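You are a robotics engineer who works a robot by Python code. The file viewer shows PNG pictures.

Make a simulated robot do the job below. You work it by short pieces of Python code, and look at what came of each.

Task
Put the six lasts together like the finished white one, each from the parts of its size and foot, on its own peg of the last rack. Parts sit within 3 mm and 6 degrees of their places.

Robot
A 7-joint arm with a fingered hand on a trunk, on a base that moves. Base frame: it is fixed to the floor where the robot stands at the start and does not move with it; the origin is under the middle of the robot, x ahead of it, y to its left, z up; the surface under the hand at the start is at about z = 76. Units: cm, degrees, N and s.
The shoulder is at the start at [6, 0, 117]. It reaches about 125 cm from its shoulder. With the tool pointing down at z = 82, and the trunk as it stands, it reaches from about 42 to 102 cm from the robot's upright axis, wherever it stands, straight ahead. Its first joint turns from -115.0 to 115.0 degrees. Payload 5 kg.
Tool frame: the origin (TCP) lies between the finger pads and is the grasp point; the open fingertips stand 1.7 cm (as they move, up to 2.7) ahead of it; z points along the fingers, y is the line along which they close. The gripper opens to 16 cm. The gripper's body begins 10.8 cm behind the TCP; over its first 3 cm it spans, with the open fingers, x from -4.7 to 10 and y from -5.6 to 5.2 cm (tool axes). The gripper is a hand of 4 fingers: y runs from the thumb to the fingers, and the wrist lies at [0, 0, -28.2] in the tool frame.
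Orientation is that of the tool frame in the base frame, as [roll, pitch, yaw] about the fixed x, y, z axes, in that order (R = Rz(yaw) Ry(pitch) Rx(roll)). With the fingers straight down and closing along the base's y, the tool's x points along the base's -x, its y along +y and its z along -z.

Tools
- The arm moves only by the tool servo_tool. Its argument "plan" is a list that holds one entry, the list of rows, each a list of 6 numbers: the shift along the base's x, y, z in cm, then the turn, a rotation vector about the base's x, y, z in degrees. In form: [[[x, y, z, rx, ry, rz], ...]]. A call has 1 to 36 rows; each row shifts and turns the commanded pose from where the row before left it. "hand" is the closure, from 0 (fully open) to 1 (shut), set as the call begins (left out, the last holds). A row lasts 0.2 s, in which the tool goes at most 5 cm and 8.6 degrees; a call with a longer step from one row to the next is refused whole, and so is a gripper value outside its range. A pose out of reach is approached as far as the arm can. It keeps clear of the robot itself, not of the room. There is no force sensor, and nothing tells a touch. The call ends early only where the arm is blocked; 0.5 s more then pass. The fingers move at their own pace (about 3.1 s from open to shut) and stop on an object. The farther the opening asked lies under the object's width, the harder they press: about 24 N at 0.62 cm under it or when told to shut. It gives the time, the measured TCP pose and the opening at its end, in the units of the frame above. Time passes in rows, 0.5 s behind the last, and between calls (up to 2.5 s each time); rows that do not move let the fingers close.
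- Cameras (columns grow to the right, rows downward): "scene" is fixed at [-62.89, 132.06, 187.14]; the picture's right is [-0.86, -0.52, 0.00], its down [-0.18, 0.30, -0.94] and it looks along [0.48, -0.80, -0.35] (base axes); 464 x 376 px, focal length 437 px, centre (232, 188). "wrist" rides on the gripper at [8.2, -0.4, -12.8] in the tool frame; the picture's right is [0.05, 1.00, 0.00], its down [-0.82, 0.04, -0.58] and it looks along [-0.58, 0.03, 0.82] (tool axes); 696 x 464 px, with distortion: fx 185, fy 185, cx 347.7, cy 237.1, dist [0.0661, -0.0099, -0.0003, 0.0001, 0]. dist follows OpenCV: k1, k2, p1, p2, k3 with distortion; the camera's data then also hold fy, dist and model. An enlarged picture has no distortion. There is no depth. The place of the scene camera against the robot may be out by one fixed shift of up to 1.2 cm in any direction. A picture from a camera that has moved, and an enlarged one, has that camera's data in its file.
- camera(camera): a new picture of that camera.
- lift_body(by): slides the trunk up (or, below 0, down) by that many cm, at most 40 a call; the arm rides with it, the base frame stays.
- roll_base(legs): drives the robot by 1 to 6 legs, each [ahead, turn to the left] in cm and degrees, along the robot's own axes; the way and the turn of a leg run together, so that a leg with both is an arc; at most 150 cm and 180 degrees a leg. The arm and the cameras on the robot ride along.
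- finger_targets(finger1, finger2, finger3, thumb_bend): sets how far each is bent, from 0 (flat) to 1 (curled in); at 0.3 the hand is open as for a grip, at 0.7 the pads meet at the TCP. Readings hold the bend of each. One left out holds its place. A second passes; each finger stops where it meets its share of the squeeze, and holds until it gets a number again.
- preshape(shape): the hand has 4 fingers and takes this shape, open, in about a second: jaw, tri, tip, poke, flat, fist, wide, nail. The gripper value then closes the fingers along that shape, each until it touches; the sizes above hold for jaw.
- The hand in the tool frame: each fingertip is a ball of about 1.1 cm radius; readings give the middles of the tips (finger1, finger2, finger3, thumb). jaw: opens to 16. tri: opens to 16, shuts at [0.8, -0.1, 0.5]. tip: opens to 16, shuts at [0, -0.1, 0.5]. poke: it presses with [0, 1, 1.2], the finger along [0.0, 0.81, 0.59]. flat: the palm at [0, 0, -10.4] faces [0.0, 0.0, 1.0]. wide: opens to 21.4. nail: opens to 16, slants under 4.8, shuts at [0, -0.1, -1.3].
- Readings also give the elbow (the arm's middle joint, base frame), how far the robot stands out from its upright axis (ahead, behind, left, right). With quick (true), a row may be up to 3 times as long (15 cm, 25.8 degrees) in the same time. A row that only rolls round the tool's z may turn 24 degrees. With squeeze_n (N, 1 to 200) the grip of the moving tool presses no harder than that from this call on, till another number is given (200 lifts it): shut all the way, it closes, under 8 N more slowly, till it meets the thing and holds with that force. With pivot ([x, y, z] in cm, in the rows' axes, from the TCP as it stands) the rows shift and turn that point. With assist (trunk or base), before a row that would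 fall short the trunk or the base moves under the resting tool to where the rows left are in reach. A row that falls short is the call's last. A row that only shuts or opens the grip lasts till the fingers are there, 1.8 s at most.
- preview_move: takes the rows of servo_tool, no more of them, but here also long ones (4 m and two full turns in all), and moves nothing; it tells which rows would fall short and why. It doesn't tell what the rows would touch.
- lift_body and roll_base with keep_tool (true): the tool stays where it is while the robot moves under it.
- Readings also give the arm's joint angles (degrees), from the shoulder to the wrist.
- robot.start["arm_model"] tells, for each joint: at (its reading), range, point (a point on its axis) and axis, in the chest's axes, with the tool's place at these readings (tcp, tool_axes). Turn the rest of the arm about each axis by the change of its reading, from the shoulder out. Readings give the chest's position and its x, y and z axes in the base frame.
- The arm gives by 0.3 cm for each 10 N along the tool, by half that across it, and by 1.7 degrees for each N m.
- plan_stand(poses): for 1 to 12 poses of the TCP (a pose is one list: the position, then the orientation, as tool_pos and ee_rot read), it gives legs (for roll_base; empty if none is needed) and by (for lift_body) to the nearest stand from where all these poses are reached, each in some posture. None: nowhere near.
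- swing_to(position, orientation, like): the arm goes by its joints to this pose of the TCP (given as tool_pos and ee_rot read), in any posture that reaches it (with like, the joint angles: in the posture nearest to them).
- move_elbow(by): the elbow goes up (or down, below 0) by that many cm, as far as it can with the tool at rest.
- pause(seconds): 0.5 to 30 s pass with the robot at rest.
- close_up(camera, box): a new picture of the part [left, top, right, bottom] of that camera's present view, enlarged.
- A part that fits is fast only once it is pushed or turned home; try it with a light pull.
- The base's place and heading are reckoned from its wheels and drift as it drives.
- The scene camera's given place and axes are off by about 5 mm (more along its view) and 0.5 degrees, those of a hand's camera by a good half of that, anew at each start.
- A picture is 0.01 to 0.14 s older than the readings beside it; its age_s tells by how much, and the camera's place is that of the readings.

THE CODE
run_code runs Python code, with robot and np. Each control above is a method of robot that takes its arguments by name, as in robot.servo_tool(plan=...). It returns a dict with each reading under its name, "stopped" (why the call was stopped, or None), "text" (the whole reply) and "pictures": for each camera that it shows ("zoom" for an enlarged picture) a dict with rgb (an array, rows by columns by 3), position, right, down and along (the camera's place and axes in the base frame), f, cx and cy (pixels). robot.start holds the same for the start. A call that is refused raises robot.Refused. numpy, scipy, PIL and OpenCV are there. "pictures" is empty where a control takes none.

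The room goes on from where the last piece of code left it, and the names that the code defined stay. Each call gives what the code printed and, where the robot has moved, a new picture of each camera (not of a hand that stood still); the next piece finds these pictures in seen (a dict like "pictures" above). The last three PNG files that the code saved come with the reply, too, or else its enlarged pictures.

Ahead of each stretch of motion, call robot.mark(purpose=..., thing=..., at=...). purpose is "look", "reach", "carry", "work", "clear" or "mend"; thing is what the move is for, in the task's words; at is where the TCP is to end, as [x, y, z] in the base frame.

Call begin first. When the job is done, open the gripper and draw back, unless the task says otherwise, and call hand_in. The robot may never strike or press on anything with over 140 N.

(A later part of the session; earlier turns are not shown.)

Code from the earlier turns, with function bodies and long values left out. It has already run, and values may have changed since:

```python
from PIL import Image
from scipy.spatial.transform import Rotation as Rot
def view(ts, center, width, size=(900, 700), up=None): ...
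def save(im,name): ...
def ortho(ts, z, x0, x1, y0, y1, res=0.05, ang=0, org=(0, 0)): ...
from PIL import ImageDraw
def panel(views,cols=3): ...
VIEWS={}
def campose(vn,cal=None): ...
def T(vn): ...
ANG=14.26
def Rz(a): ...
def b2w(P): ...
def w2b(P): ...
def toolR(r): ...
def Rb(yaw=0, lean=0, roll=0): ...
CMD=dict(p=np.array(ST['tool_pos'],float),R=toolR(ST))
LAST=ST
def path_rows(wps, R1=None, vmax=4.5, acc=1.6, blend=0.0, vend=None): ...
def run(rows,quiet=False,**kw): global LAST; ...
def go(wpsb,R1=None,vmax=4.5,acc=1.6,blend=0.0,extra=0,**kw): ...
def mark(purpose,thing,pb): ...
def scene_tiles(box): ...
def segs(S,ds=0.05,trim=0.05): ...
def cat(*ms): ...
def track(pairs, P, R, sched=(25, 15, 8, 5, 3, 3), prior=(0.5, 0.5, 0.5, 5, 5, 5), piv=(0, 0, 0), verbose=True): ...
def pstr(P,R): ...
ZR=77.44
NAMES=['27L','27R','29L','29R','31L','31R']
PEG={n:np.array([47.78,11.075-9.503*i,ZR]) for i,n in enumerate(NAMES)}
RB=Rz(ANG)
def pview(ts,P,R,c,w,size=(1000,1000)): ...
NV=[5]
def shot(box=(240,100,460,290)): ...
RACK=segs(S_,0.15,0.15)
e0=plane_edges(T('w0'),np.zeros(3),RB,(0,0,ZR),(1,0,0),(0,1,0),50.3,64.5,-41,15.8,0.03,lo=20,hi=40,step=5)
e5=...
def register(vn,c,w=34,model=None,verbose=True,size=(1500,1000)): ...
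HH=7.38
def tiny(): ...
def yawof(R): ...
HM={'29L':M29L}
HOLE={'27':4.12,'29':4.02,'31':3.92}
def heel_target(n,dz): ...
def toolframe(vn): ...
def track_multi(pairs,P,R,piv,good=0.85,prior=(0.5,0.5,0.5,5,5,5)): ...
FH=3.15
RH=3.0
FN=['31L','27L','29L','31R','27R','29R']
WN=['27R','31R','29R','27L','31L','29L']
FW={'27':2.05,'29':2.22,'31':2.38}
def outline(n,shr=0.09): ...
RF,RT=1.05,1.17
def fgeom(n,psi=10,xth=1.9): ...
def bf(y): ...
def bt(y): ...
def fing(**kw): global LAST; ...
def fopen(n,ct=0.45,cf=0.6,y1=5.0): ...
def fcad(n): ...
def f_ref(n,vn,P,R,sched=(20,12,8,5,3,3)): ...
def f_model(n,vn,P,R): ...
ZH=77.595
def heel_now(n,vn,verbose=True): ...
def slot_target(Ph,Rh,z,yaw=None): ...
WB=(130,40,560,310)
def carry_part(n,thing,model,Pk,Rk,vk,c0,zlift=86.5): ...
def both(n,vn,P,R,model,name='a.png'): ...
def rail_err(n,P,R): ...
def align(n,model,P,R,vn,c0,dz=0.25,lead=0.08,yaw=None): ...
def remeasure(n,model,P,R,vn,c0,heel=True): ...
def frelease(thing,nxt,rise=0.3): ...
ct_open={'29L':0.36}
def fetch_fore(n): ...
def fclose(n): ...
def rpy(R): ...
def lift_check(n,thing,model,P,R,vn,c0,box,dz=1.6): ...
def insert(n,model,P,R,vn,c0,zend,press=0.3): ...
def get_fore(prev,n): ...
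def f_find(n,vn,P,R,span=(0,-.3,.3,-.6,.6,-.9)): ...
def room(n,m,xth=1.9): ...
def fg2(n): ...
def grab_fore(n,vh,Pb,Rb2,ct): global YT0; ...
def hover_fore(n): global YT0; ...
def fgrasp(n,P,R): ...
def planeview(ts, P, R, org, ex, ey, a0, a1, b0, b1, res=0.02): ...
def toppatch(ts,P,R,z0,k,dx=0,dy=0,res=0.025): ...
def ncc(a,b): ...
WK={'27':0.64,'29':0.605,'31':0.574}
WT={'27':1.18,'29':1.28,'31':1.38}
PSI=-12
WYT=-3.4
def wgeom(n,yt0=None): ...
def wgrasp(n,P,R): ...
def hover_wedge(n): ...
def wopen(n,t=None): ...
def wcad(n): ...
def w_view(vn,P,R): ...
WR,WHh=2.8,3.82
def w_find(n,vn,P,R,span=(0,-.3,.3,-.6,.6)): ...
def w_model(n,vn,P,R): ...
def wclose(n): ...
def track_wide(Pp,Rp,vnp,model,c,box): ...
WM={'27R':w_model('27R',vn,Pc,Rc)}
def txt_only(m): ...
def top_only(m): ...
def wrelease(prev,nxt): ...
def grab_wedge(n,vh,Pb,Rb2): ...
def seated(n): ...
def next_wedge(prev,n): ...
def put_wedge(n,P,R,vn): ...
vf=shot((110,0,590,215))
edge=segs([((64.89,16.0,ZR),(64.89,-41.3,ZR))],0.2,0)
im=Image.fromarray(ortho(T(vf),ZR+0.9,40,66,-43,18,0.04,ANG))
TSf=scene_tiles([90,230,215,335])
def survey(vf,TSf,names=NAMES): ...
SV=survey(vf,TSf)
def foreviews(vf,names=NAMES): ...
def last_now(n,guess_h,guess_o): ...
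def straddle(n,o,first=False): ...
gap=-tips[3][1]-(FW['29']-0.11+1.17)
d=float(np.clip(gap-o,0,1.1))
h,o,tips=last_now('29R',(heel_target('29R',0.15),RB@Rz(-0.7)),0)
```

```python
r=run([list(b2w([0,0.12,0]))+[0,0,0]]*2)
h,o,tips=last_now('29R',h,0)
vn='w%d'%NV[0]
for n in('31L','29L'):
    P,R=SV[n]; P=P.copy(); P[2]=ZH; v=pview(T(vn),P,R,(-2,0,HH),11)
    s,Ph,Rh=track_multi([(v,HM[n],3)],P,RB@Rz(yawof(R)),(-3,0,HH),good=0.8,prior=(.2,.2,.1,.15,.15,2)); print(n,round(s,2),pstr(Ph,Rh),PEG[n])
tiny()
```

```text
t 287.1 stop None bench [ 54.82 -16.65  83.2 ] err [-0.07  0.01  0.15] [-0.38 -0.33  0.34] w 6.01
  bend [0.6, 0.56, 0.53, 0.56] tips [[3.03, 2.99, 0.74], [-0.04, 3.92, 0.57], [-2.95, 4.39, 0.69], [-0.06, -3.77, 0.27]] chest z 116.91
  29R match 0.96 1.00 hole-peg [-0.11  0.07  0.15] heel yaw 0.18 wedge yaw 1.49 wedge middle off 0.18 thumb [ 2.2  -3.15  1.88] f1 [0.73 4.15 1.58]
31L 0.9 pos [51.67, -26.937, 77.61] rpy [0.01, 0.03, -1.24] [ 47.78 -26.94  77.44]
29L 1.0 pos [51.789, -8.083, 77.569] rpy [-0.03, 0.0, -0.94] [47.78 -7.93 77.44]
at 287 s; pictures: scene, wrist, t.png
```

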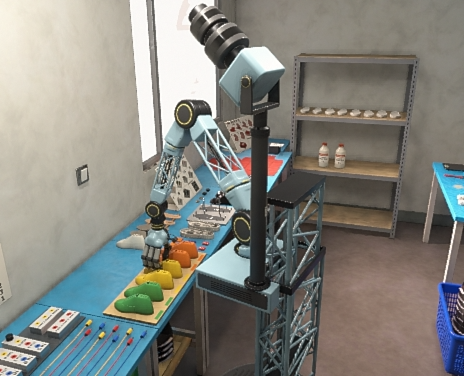

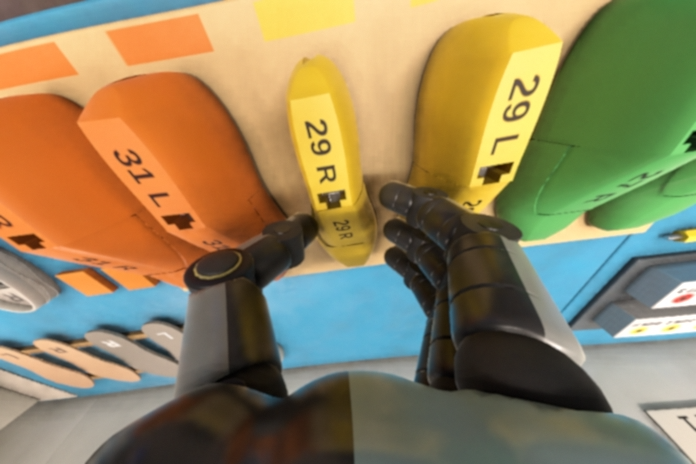

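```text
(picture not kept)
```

```python
straddle('31L',-0.2)
h,o,tips=last_now('31L',SV['31L'],-0.2)
gap=-tips[3][1]-(3.16+0.16); print('thumb gap',gap)
d=float(np.clip(gap-o-0.02,0,0.9))
if o<-0.12:
    r=run([list(b2w([0,d/3,0]))+[0,0,0]]*3)
    h,o,tips=last_now('31L',h,0)
vn='w%d'%NV[0]
for n in('31R','29R'):
    P,R=heel_target(n,ZH-ZR),RB; v=pview(T(vn),P,R,(-2,0,HH),11)
    s,Ph,Rh=track_multi([(v,HM[n],3)],P,R,(-3,0,HH),good=0.8,prior=(.2,.2,.1,.15,.15,2)); print(n,round(s,2),pstr(Ph,Rh),PEG[n])
tiny()
```

```text
t 289.6 stop None bench [ 54.65 -27.24  83.07] err [-0.13 -0.13  0.02] [-0.26 -0.25  0.24] w 6.07
  bend [0.6, 0.56, 0.53, 0.57] tips [[3.03, 2.99, 0.74], [-0.04, 3.92, 0.57], [-2.95, 4.39, 0.69], [0.05, -3.81, 0.42]] chest z 116.92
  31L match 0.96 1.00 hole-peg [ 0.01 -0.04  0.3 ] heel yaw -1.75 wedge yaw -1.47 wedge middle off -0.28 thumb [ 2.11 -3.75  1.6 ] f1 [0.39 3.48 1.47]
thumb gap 0.43444040919573235
t 290.4 stop None bench [ 54.66 -26.64  83.2 ] err [-0.12 -0.22  0.15] [-0.26 -0.25  0.24] w 6.05
  bend [0.6, 0.56, 0.53, 0.57] tips [[3.03, 2.99, 0.74], [-0.04, 3.92, 0.57], [-2.95, 4.39, 0.69], [0.05, -3.81, 0.42]] chest z 116.92
  31L match 0.98 1.00 hole-peg [ 0.01 -0.02  0.21] heel yaw -0.98 wedge yaw -0.60 wedge middle off -0.06 thumb [ 2.06 -3.22  1.66] f1 [0.46 4.04 1.53]
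31R 0.81 pos [51.614, -36.465, 77.693] rpy [0.03, -0.05, -0.89] [ 47.78 -36.44  77.44]
29R 0.96 pos [51.707, -17.478, 77.64] rpy [-0.02, -0.02, -0.22] [ 47.78 -17.43  77.44]
at 290 s; pictures: scene, wrist, t.png
```

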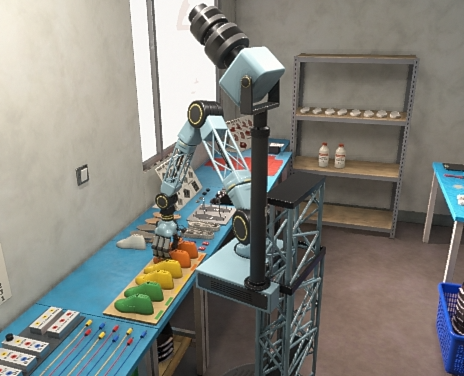

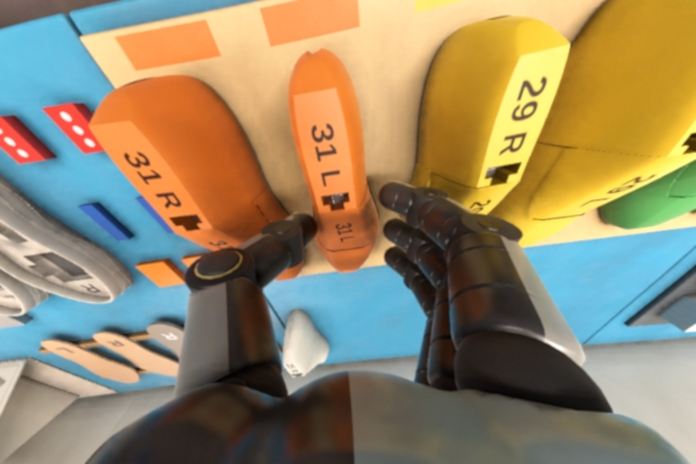

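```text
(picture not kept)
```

```python
r=run([list(b2w([0,0.1,0]))+[0,0,0]])
h,o,tips=last_now('31L',h,0)
straddle('31R',-0.15)
h,o,tips=last_now('31R',SV['31R'],-0.2)
gap=-tips[3][1]-3.24; print('thumb gap',gap)
d=float(np.clip(gap-o,0,0.9))
if o<-0.12:
    r=run([list(b2w([0,d/3,0]))+[0,0,0]]*3)
    h,o,tips=last_now('31R',h,0)
tiny()
```

```text
t 291.1 stop None bench [ 54.63 -26.59  83.22] err [-0.15 -0.27  0.17] [-0.26 -0.25  0.24] w 6.05
  bend [0.6, 0.56, 0.53, 0.58] tips [[3.03, 2.99, 0.74], [-0.04, 3.92, 0.57], [-2.95, 4.39, 0.69], [-0.05, -3.87, 0.43]] chest z 116.92
  31L match 0.97 1.00 hole-peg [-0.   -0.01  0.2 ] heel yaw -0.57 wedge yaw -0.27 wedge middle off -0.02 thumb [ 2.1  -3.29  1.67] f1 [0.46 4.06 1.55]
t 293.6 stop None bench [ 54.86 -36.56  83.11] err [0.08 0.   0.06] [-0.26 -0.25  0.24] w 6.09
  bend [0.6, 0.56, 0.53, 0.57] tips [[3.03, 2.99, 0.74], [-0.04, 3.92, 0.57], [-2.95, 4.39, 0.69], [-0.03, -3.93, 0.37]] chest z 116.91
  31R match 0.90 1.00 hole-peg [-0.05 -0.16  0.28] heel yaw -1.08 wedge yaw -1.10 wedge middle off -0.34 thumb [ 2.41 -3.84  1.61] f1 [0.68 3.53 1.43]
thumb gap 0.6030022288203574
t 294.7 stop None bench [ 54.9 -35.8  83.2] err [ 0.12 -0.13  0.15] [-0.26 -0.25  0.24] w 6.12
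  bend [0.6, 0.56, 0.53, 0.57] tips [[3.03, 2.99, 0.74], [-0.04, 3.92, 0.57], [-2.95, 4.39, 0.69], [-0.03, -3.93, 0.37]] chest z 116.91
  31R match 0.97 1.00 hole-peg [-0.01  0.    0.26] heel yaw 0.42 wedge yaw 0.67 wedge middle off 0.10 thumb [ 2.25 -3.3   1.68] f1 [0.76 4.13 1.49]
at 295 s; pictures: scene, wrist, t.png
```

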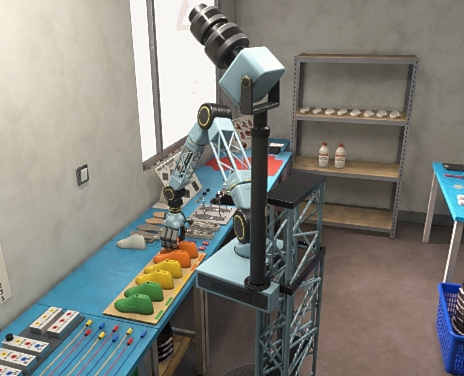

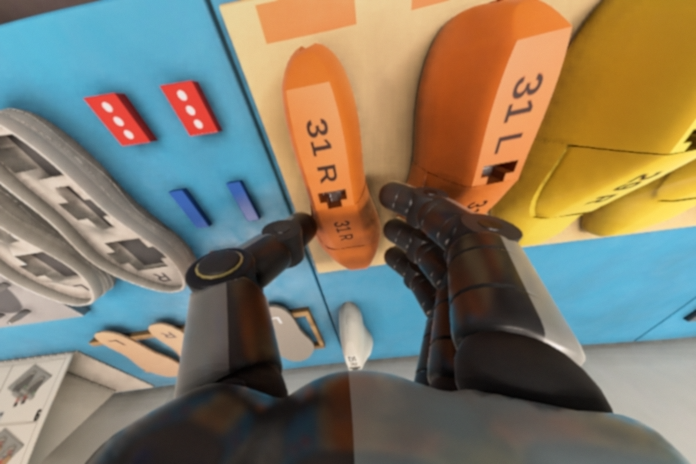

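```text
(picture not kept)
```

```python
c=w2b(CMD['p']); e=(58.5,-12.7,103)
mark('clear','the six lasts',e)
go([(c[0],c[1]-0.3,c[2]+0.7),(c[0],c[1]-0.3,90)],None,vmax=3,acc=1.0,blend=0.3,quiet=True)
r=go([(c[0]+1,c[1]+3,96),e],Rb(0,0,0),blend=4,hand=0.0,extra=2)
vf2=shot((110,0,590,215))
register(vf2,[48,-12.7,ZR],w=64,model=cat(RACK,edge),size=(1800,900))
TSg=scene_tiles([30,215,215,345])
SV2=survey(vf2,TSg)
save(foreviews(vf2),'a.png')
save(view(TSg,b2w([55,-12,80]),62,(1400,1000),up=[0,0,1]),'b.png')
```

```text
t 298.6 stop None bench [ 58.41 -12.79 103.36] err [-0.09 -0.09  0.36] [ 0.   -0.2   0.04] w 15.91
  bend [0.3, 0.3, 0.3, 0.3] tips [[2.92, 8.99, 0.6], [-0.05, 9.04, 0.63], [-3.01, 9.04, 0.64], [0.02, -9.18, 0.38]] chest z 116.91
  fit ['552/863 med 0.16'] sd [0.01 0.02 0.03 0.08 0.12 0.03]
  camera corrected by [-0.04 -0.02  0.01] [0.03 0.01 0.05]
27L heel front [ 4.07 -0.08  0.15] yaw -0.50 | wedge in heel [-0.02 -0.06  3.58] yaw -0.00 middle off -0.13
27R heel front [ 4.11 -0.05  0.39] yaw 0.06 | wedge in heel [0.01 0.19 3.34] yaw -0.11 middle off 0.13
29L heel front [ 4.05 -0.11  0.16] yaw -0.84 | wedge in heel [-0.01 -0.01  3.3 ] yaw -0.53 middle off -0.14
29R heel front [3.94 0.07 0.15] yaw 0.22 | wedge in heel [ 0.08 -0.01  2.9 ] yaw 1.28 middle off 0.11
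31L heel front [3.94 0.18 0.44] yaw 0.50 | wedge in heel [-0.   -0.08  3.3 ] yaw 1.49 middle off 0.16
31R heel front [3.83 0.09 0.16] yaw 1.19 | wedge in heel [0.02 0.04 3.58] yaw 1.55 middle off 0.19
at 299 s; pictures: scene, wrist, a.png, b.png
```

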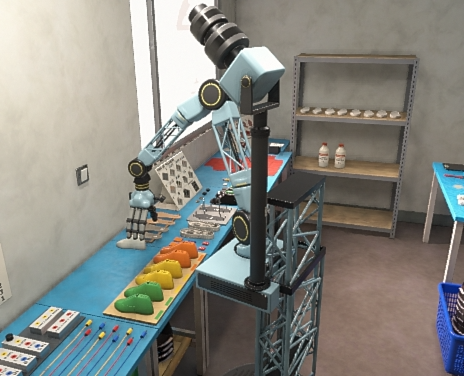

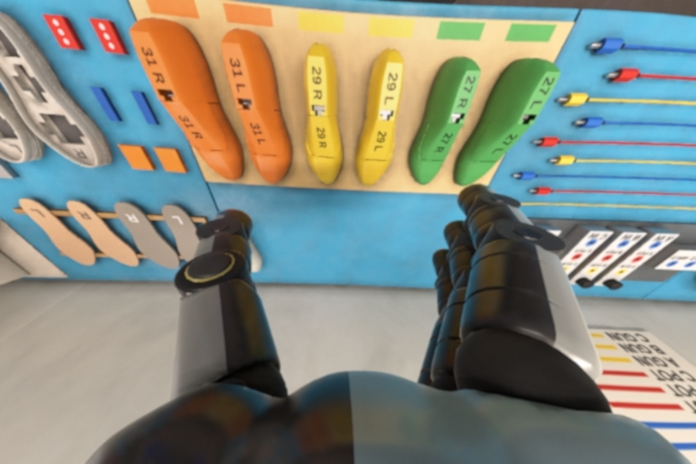

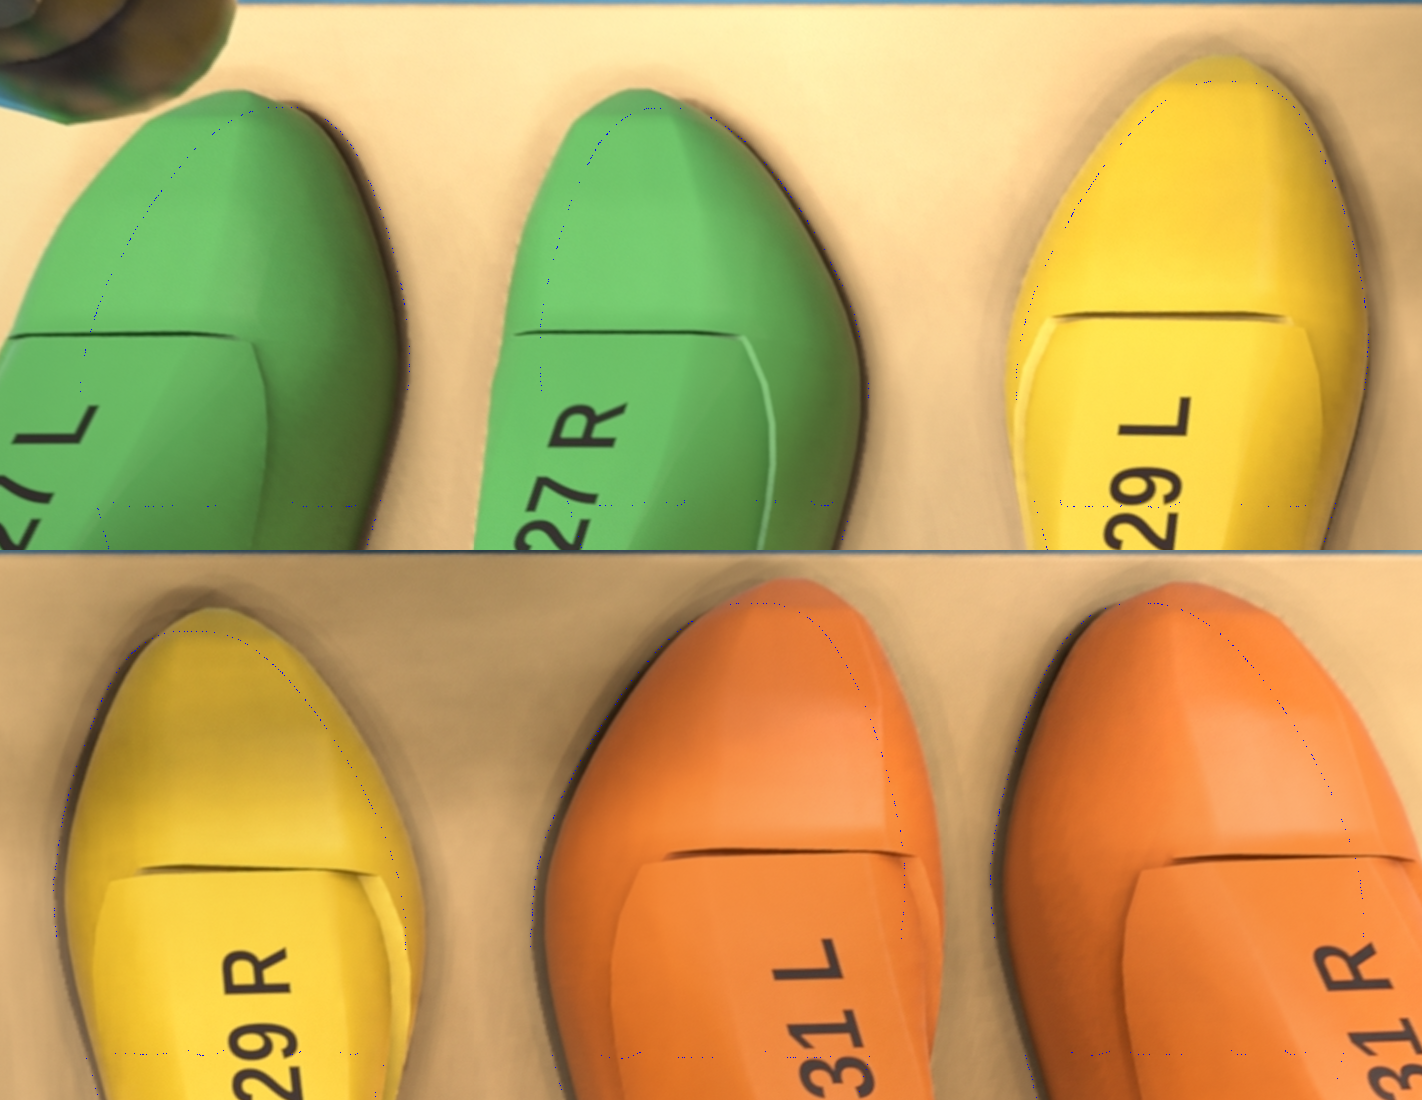

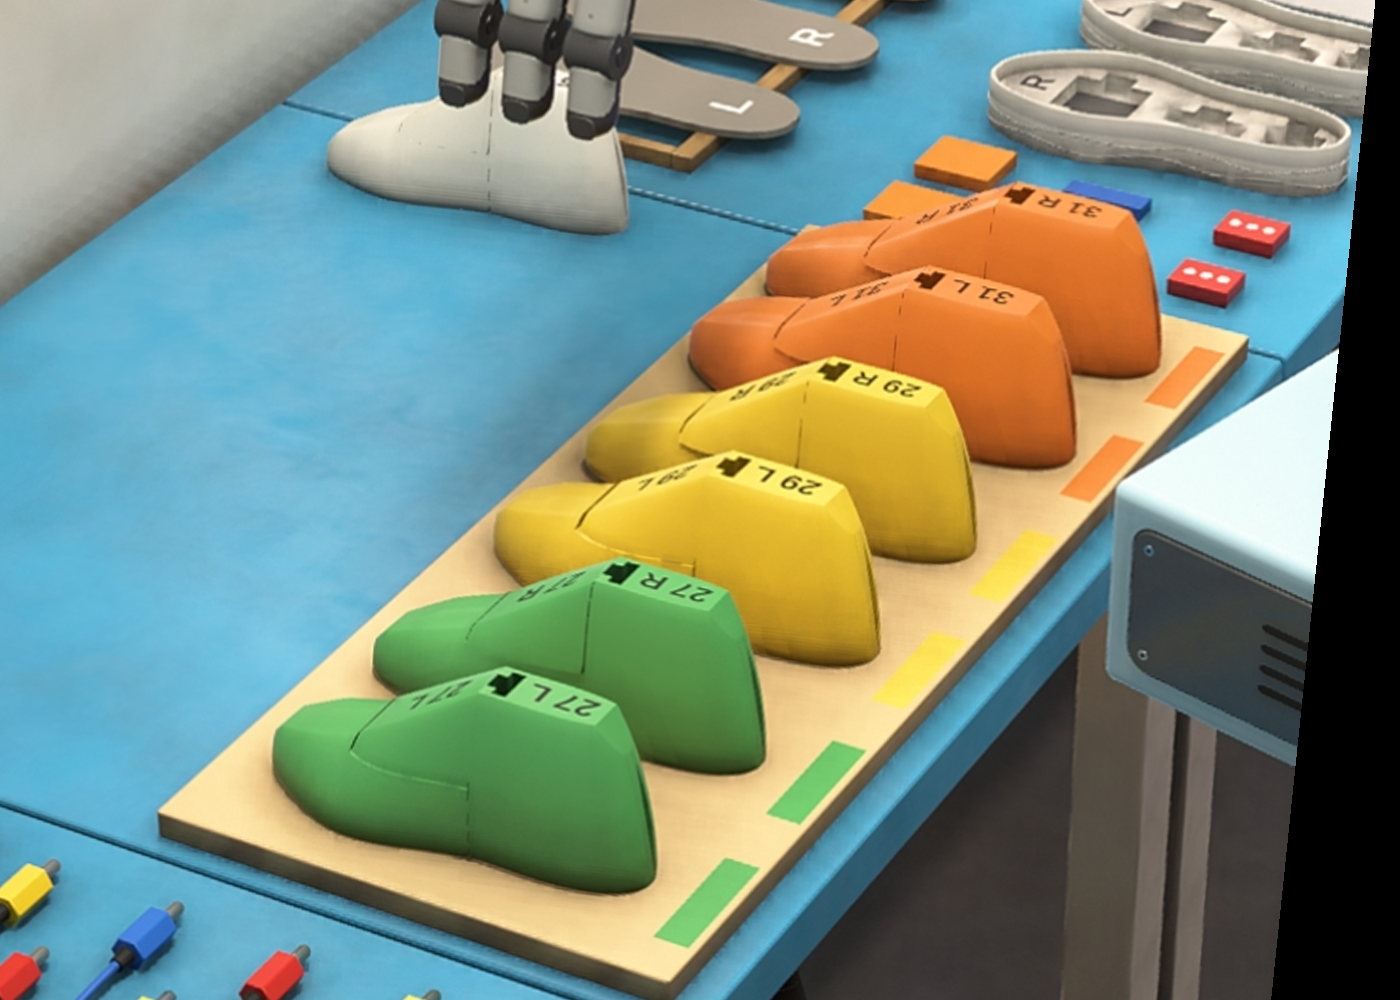

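```python
import inspect
r=robot.camera(camera='wrist')
from PIL import Image
Image.fromarray(r['pictures']['wrist']['rgb']).save('/tmp/w.png')
r2=robot.camera(camera='scene')
Image.fromarray(r2['pictures']['scene']['rgb']).save('/tmp/s.png')
print(r['text'][:1500])
print(PEG)
print(CMD)
```

```text
taken
{'27L': array([47.78, 11.07, 77.44]), '27R': array([47.78,  1.57, 77.44]), '29L': array([47.78, -7.93, 77.44]), '29R': array([ 47.78, -17.43,  77.44]), '31L': array([ 47.78, -26.94,  77.44]), '31R': array([ 47.78, -36.44,  77.44])}
{'p': array([ 59.83,   2.1 , 103.  ]), 'R': array([[-0.97, -0.25, -0.  ],
       [-0.25,  0.97,  0.  ],
       [-0.  ,  0.  , -1.  ]])}
at 299 s; pictures: w.png, s.png
```

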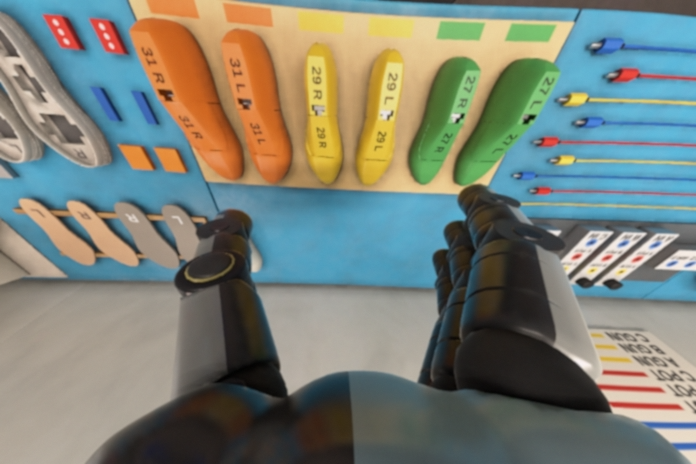

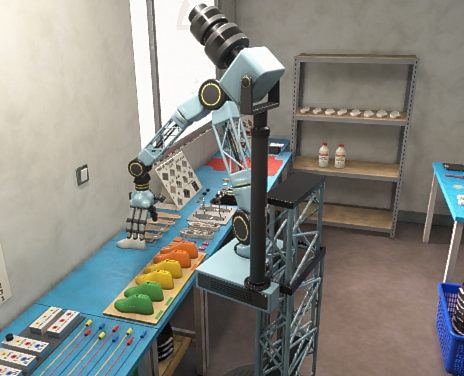

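```python
def zz(cam,box,fn):
    r=robot.close_up(camera=cam,box=list(box))
    p=r['pictures']['zoom']
    Image.fromarray(p['rgb']).save(fn)
    return p
z1=zz('wrist',(280,30,420,200),'/tmp/z1.png')
z2=zz('wrist',(120,10,310,200),'/tmp/z2.png')
z3=zz('wrist',(395,35,575,200),'/tmp/z3.png')
print(z1['rgb'].shape)
```

```text
(460, 696, 3)
at 299 s; pictures: z1.png, z2.png, z3.png
```

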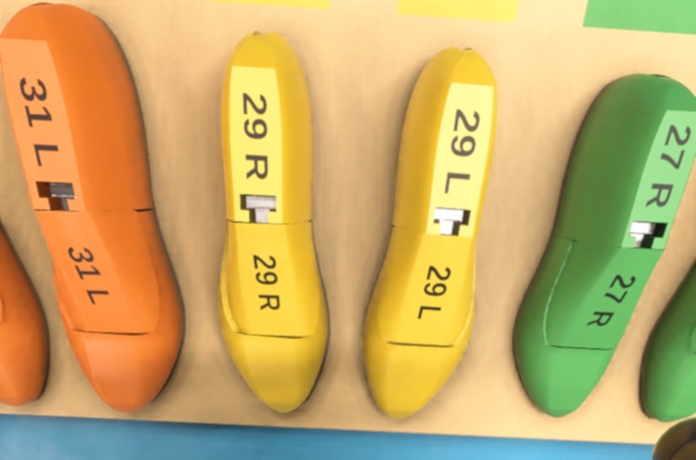

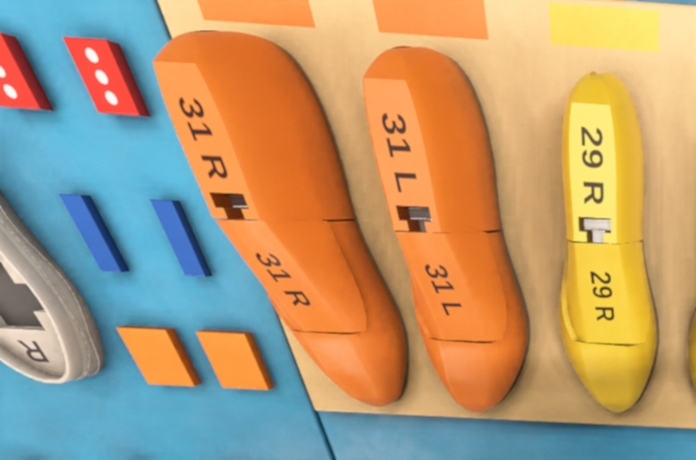

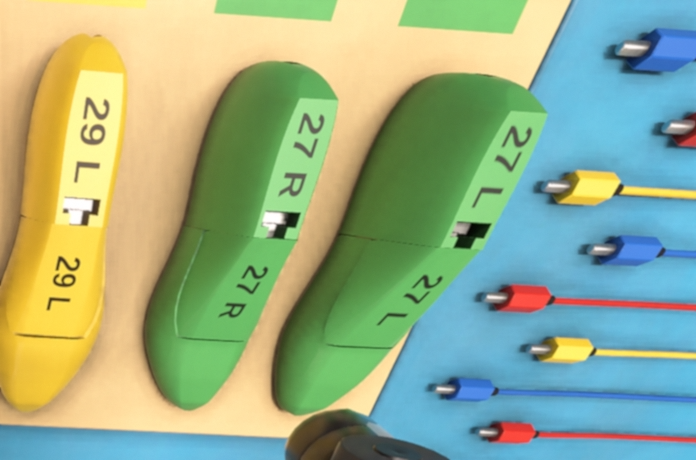

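```python
print(vf2, list(VIEWS.keys())[-8:])
for k in list(VIEWS.keys())[-8:]:
    print(k, w2b(campose(k)[0]))
print(FH,RH,FN,WN,FW,WK,WT,WHh,WR,PSI,WYT)
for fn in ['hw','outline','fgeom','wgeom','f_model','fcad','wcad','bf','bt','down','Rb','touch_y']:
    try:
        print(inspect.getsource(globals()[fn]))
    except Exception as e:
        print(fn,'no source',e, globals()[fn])
ims=[]
for n in ['29L','29R','31L','31R']:
    c=PEG[n][1]
    im=Image.fromarray(ortho(T(vf2),ZH+3.38,50,64,c-4,c+4,0.02,ANG)); d=ImageDraw.Draw(im)
    d.line([(200,0),(200,700)],fill=(0,0,255))
    ims.append(np.array(im)[:700,:399])
Image.fromarray(np.concatenate(ims,1)).save('/tmp/o.png')
```

```text
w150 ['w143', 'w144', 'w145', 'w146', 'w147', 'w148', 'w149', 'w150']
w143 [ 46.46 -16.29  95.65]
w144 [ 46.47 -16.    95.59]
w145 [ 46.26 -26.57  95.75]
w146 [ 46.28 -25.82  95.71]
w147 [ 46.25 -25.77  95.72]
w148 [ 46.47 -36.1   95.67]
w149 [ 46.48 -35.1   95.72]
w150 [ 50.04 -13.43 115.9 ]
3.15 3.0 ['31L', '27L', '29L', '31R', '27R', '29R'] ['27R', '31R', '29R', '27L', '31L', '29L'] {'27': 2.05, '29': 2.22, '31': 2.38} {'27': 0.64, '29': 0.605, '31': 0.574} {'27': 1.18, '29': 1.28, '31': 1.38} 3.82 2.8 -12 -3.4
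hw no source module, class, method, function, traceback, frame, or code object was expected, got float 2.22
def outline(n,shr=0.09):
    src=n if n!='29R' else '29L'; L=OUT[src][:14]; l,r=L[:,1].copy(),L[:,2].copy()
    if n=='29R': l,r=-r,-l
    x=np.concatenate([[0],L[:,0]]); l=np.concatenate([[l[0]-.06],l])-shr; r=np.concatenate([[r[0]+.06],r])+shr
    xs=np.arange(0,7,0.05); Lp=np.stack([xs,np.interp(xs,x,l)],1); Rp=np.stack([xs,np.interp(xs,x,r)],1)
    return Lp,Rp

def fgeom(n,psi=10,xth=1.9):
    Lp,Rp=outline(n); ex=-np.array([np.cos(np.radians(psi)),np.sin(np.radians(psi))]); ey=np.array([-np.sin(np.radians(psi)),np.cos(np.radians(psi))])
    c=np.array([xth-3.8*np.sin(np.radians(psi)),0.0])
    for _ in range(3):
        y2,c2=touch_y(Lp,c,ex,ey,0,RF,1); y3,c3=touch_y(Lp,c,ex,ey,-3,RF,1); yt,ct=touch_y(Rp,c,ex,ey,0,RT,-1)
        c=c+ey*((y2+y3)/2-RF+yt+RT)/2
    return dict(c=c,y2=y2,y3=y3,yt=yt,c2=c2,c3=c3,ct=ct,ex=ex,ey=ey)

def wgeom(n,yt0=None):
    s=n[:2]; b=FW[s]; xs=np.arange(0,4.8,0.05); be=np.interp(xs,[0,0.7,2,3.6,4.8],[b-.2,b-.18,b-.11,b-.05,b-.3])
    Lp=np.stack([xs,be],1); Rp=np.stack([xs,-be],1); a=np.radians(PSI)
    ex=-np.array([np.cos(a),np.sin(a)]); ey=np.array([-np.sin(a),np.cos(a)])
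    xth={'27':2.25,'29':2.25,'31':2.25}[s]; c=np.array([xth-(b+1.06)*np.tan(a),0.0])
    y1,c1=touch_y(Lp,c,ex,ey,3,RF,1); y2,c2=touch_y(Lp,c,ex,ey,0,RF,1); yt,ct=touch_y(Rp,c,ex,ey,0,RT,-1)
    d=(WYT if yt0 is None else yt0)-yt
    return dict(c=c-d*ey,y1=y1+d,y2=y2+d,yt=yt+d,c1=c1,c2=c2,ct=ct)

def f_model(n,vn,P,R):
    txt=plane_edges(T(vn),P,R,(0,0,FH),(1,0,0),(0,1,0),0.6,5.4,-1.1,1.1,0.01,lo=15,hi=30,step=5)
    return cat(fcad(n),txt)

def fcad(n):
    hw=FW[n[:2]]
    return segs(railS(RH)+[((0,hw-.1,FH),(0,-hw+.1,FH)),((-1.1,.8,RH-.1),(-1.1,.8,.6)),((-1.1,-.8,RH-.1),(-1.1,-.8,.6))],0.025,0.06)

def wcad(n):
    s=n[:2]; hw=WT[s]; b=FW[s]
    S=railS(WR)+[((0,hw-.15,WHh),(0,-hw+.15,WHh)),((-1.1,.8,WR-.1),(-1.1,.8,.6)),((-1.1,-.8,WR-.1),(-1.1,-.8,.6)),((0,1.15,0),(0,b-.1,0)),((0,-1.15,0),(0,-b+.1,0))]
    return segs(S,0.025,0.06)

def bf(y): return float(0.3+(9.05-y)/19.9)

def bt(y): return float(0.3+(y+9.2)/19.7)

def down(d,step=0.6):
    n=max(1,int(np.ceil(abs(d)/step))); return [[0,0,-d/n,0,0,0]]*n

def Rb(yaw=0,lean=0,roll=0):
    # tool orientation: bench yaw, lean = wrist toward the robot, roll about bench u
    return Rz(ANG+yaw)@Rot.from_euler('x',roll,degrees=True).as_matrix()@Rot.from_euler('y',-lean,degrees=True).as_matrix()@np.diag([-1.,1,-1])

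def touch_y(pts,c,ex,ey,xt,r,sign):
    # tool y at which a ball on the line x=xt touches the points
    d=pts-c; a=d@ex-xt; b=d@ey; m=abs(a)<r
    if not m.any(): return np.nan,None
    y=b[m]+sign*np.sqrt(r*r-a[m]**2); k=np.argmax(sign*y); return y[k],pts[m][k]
at 299 s; pictures: o.png
```

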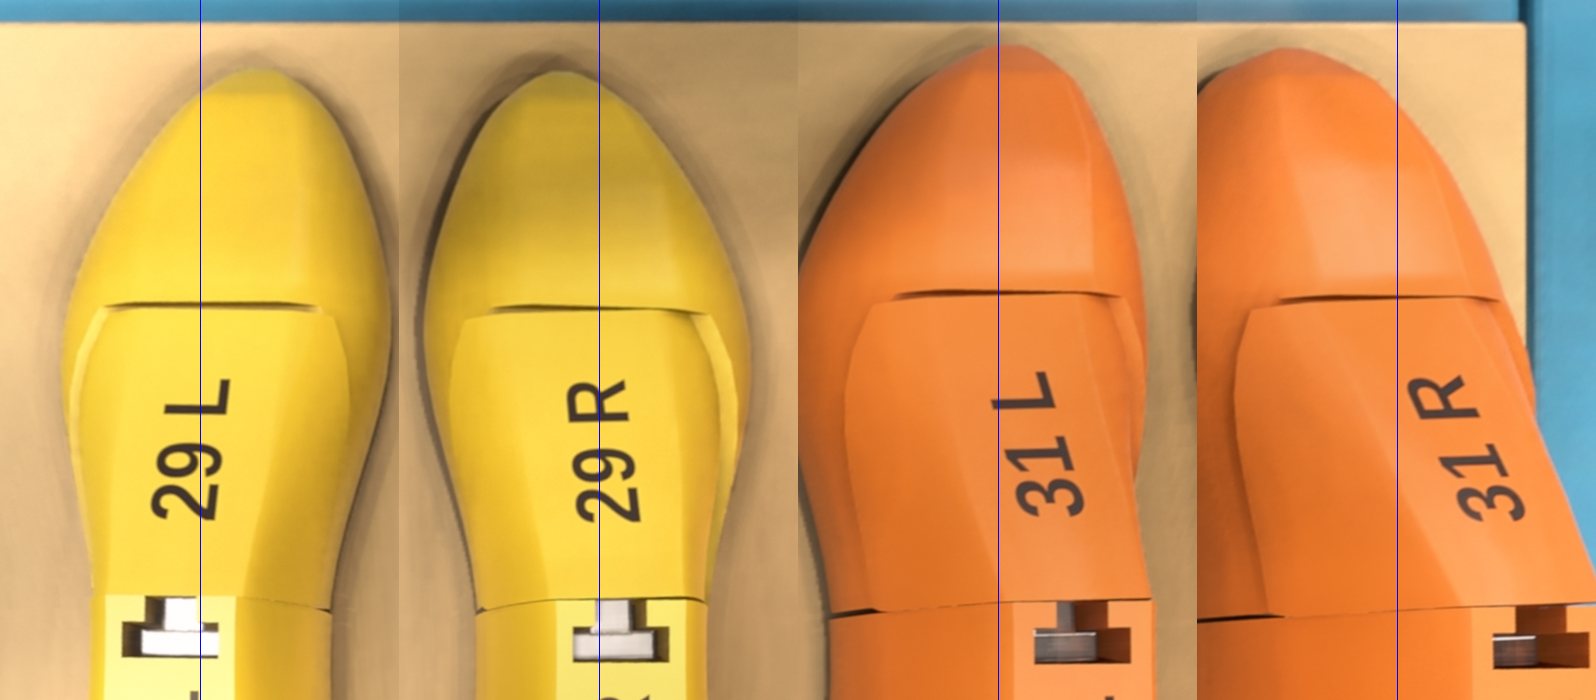

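```python
def seamviews(vn,names,z=ZH+3.38,res=0.0125):
    ims=[]
    for n in names:
        c=PEG[n][1]; u0=PEG[n][0]+HOLE[n[:2]]
        im=Image.fromarray(ortho(T(vn),z,u0-1.5,u0+8,c-4,c+4,res,ANG)); d=ImageDraw.Draw(im)
        for k in range(-3,4):
            for x in range(0,8):
                px=(4-k)/res; py=(8-x)/res
                d.line([(px,py-4),(px,py+4)],fill=(0,0,255)); d.line([(px-4,py),(px+4,py)],fill=(0,0,255))
        ims.append(np.array(im)[:int(9.5/res)-1,:int(8/res)-1])
    return np.concatenate(ims,1)
Image.fromarray(seamviews(vf2,['27L','27R'])).save('/tmp/o1.png')
Image.fromarray(seamviews(vf2,['29L','29R'])).save('/tmp/o2.png')
Image.fromarray(seamviews(vf2,['31L','31R'])).save('/tmp/o3.png')
print(LAST['fingertips'],LAST['grip_width'])
```

```text
[[2.92, 8.99, 0.6], [-0.05, 9.04, 0.63], [-3.01, 9.04, 0.64], [0.02, -9.18, 0.38]] 15.91
at 299 s; pictures: o1.png, o2.png, o3.png
```

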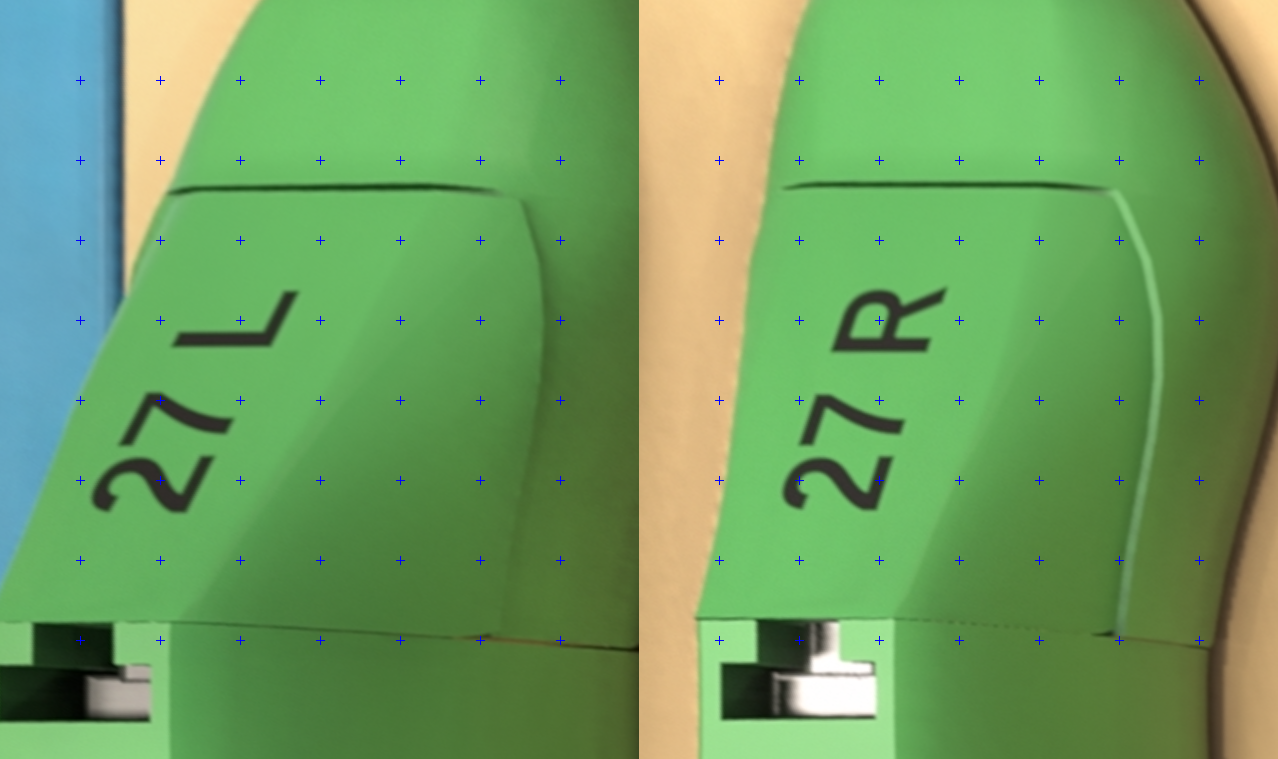

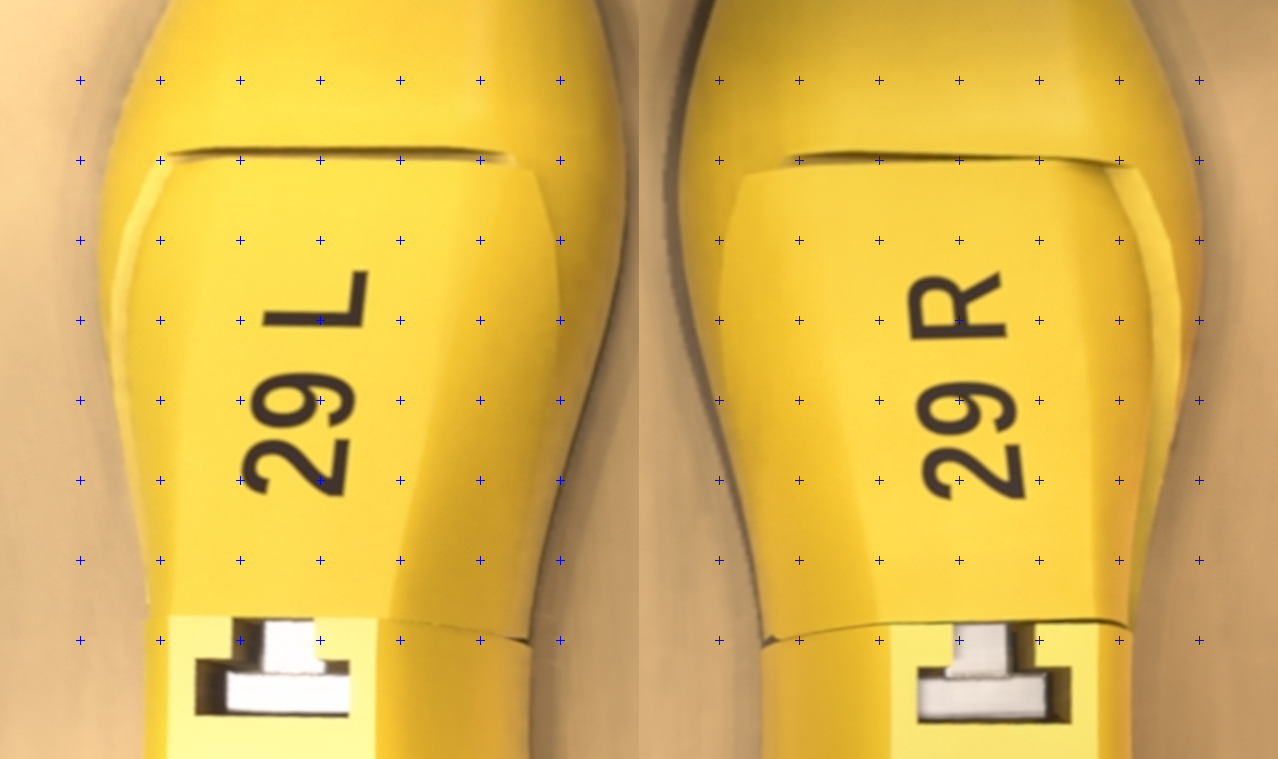

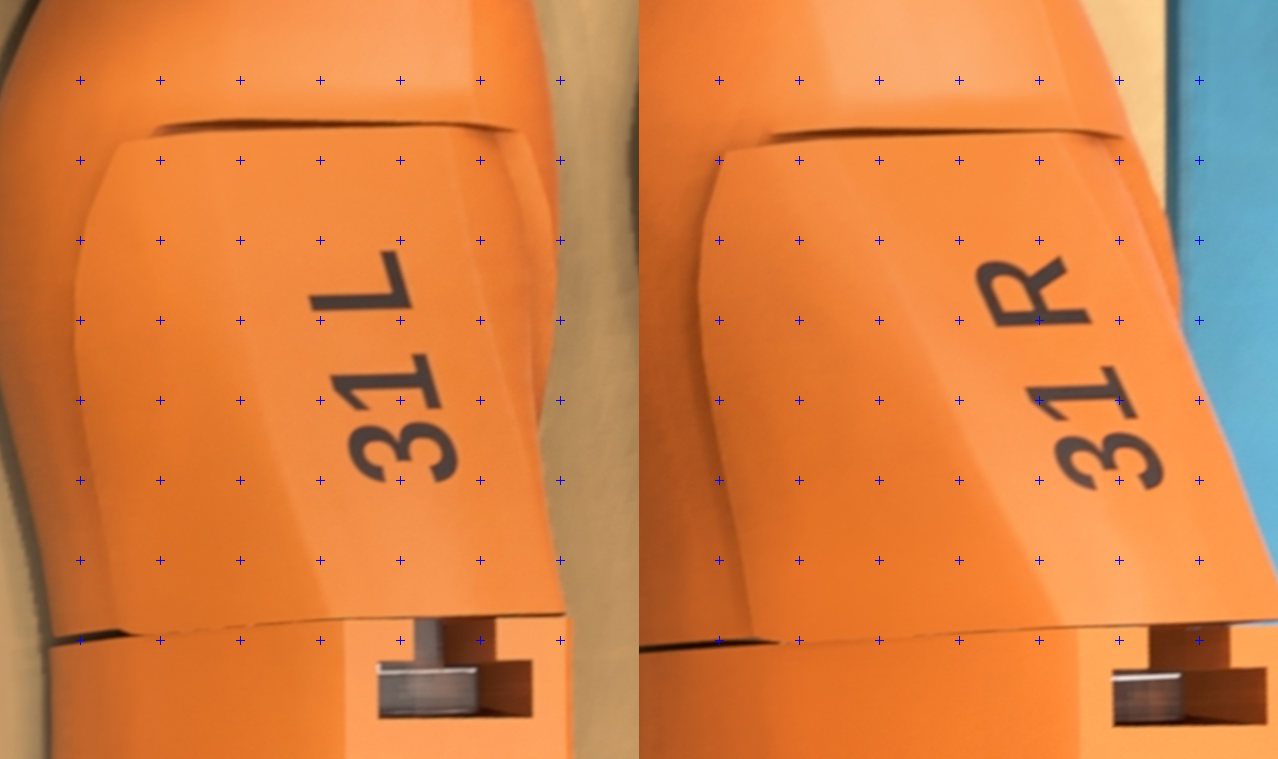

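```python
print(RF,RT)
for k,V in VIEWS.items():
    rd=V.get('read')
    if rd is None: continue
    t=np.array(rd['fingertips'])
    if np.ptp(t[:3,1])<0.25 and t[1,1]<6.5:
        print(k,rd['grip_width'],rd['bend'],t.tolist())
for k in ['w143','w144','w145','w147','w148','w149']:
    rd=VIEWS[k]['read']; Pt_,Rt_=toolframe(k)
    print(k,rd['fingertips'],'tool cam-minus-read',w2b(Pt_-np.array(rd['tool_pos'])), 'tips diff',w2b((Pt_+Rt_@np.array([0,0,1.5]))-(np.array(rd['tool_pos'])+toolR(rd)@np.array([0,0,1.5]))))
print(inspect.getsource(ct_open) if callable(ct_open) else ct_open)
```

```text
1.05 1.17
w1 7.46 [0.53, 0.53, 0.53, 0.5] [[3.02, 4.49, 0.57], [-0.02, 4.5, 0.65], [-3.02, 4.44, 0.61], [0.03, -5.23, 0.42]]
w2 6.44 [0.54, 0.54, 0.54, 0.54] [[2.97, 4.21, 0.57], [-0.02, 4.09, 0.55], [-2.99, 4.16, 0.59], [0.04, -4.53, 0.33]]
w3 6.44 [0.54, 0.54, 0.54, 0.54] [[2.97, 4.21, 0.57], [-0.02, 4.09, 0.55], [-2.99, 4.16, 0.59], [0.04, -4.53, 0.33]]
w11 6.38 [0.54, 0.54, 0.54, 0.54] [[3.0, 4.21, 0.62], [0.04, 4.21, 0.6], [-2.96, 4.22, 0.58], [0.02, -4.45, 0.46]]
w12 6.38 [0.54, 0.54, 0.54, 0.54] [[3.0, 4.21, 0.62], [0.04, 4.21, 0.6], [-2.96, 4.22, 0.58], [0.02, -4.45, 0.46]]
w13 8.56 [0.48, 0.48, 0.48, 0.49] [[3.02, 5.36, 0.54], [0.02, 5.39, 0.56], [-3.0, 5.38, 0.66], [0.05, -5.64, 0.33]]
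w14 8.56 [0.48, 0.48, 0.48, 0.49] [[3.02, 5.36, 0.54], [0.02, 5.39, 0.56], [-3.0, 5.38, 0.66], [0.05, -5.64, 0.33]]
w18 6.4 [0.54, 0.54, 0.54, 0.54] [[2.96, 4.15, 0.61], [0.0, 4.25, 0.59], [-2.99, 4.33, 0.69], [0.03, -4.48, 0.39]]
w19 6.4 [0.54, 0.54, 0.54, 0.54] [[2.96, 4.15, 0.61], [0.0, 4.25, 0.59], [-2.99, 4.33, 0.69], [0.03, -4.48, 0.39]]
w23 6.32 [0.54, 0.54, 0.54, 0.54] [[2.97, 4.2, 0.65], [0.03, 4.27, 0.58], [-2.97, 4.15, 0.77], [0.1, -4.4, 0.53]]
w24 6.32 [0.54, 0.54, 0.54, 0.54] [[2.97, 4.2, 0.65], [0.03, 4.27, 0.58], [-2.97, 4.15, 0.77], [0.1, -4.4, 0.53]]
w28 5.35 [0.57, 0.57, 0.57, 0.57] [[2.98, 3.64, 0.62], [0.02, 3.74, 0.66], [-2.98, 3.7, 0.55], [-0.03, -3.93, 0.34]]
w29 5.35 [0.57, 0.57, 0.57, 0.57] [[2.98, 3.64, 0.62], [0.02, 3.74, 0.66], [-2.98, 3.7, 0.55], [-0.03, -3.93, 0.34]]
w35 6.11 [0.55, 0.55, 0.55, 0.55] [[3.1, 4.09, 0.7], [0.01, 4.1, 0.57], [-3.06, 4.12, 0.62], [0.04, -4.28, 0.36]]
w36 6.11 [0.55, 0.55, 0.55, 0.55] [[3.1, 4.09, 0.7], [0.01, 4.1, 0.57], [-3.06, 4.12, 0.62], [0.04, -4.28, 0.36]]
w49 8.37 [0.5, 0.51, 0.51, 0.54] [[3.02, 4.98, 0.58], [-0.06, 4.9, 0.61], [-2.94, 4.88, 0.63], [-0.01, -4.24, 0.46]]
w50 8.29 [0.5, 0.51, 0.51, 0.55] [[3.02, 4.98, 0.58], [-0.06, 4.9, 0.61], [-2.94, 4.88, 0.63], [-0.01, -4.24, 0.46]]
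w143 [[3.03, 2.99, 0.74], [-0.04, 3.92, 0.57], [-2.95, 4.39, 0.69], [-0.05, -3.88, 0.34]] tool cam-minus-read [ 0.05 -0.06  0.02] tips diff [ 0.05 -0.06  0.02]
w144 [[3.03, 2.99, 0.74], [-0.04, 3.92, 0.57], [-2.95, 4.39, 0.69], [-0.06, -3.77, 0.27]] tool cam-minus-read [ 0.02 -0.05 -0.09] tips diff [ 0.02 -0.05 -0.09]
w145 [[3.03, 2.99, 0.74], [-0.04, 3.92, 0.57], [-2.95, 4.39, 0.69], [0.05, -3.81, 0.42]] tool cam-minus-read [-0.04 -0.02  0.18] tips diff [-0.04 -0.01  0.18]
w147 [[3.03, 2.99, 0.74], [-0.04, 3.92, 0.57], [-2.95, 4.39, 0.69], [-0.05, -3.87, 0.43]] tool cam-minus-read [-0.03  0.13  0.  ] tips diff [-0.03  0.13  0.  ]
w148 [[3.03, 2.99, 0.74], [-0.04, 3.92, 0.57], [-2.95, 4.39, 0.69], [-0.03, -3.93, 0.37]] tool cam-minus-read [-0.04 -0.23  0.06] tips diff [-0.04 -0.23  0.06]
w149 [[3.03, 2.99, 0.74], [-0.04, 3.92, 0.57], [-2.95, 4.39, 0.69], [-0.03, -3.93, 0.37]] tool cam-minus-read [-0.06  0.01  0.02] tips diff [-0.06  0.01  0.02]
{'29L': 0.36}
at 299 s; pictures: none, as the robot has not moved
```

```python
ZS=80.75
def seam_pose(n):
    return np.array([PEG[n][0]+HOLE[n[:2]]+{'29':4.1,'31':4.4}[n[:2]],PEG[n][1]+(0.08 if n[2]=='R' else -0.08)+0.06,ZS+0.45+0.495])
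def seam_look(n,fn='/tmp/o1.png'):
    vn=shot(WB); register(vn,[50,PEG[n][1],ZR],model=RACK,verbose=True)
    Pt_,Rt_=toolframe(vn); tips=np.array([w2b(p) for p in Pt_+np.array(LAST['fingertips'])@Rt_.T])
    print('tool by camera',w2b(Pt_),'want',seam_pose(n)); print('tips rel',tips-[PEG[n][0]+HOLE[n[:2]],PEG[n][1],ZS])
    c=PEG[n][1]; u0=PEG[n][0]+HOLE[n[:2]]; res=0.0125
    im=Image.fromarray(ortho(T(vn),ZS,u0-1.5,u0+9,c-7,c+7,res,ANG)); d=ImageDraw.Draw(im)
    for k in range(-6,7):
        for x in range(0,9):
            px=(7-k)/res; py=(9-x)/res
            d.line([(px,py-4),(px,py+4)],fill=(0,0,255)); d.line([(px-4,py),(px+4,py)],fill=(0,0,255))
    im.save(fn); return vn,w2b(Pt_)
n='29R'; g=seam_pose(n)
mark('mend','square up instep wedge and forepart of last 29 R',g)
rows=path_rows([b2w(p) for p in [(g[0],g[1],90.5),g]],None,2.0,0.7,blend=4)
rv=Rot.from_matrix(Rb(0,0,1.9)@CMD['R'].T).as_rotvec(degrees=True); k=6
for i in range(k): rows[i][3:]=list(rv/k)
print(len(rows),np.round(103+np.cumsum([r[2] for r in rows]),1),rv)
r=run(rows,hand=0.585,squeeze_n=8)
vn,pc=seam_look(n)
```

```text
14 [102.6 101.6 100.   98.2  96.4  94.5  92.7  90.8  88.9  86.9  85.   83.2  82.1  81.7] [1.84 0.47 0.  ]
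t 301.9 stop None bench [ 55.69 -17.3   81.98] err [-0.21 -0.01  0.28] [-0.2   0.2  -0.06] w 6.65
  bend [0.54, 0.53, 0.54, 0.53] tips [[2.98, 4.34, 0.6], [0.0, 4.44, 0.7], [-2.99, 4.28, 0.62], [0.01, -4.74, 0.35]] chest z 116.91
  fit ['0/576 med 9.00'] sd [0.1  0.1  0.1  0.12 0.12 0.12]
  camera corrected by [0. 0. 0.] [0. 0. 0.]
tool by camera [ 55.8  -17.37  82.  ] want [ 55.9  -17.29  81.7 ]
tips rel [[ 1.02  4.43  0.79]
 [ 4.    4.52  0.68]
 [ 6.99  4.36  0.74]
 [ 3.98 -4.66  0.76]]
at 302 s; pictures: scene, wrist, o1.png
```

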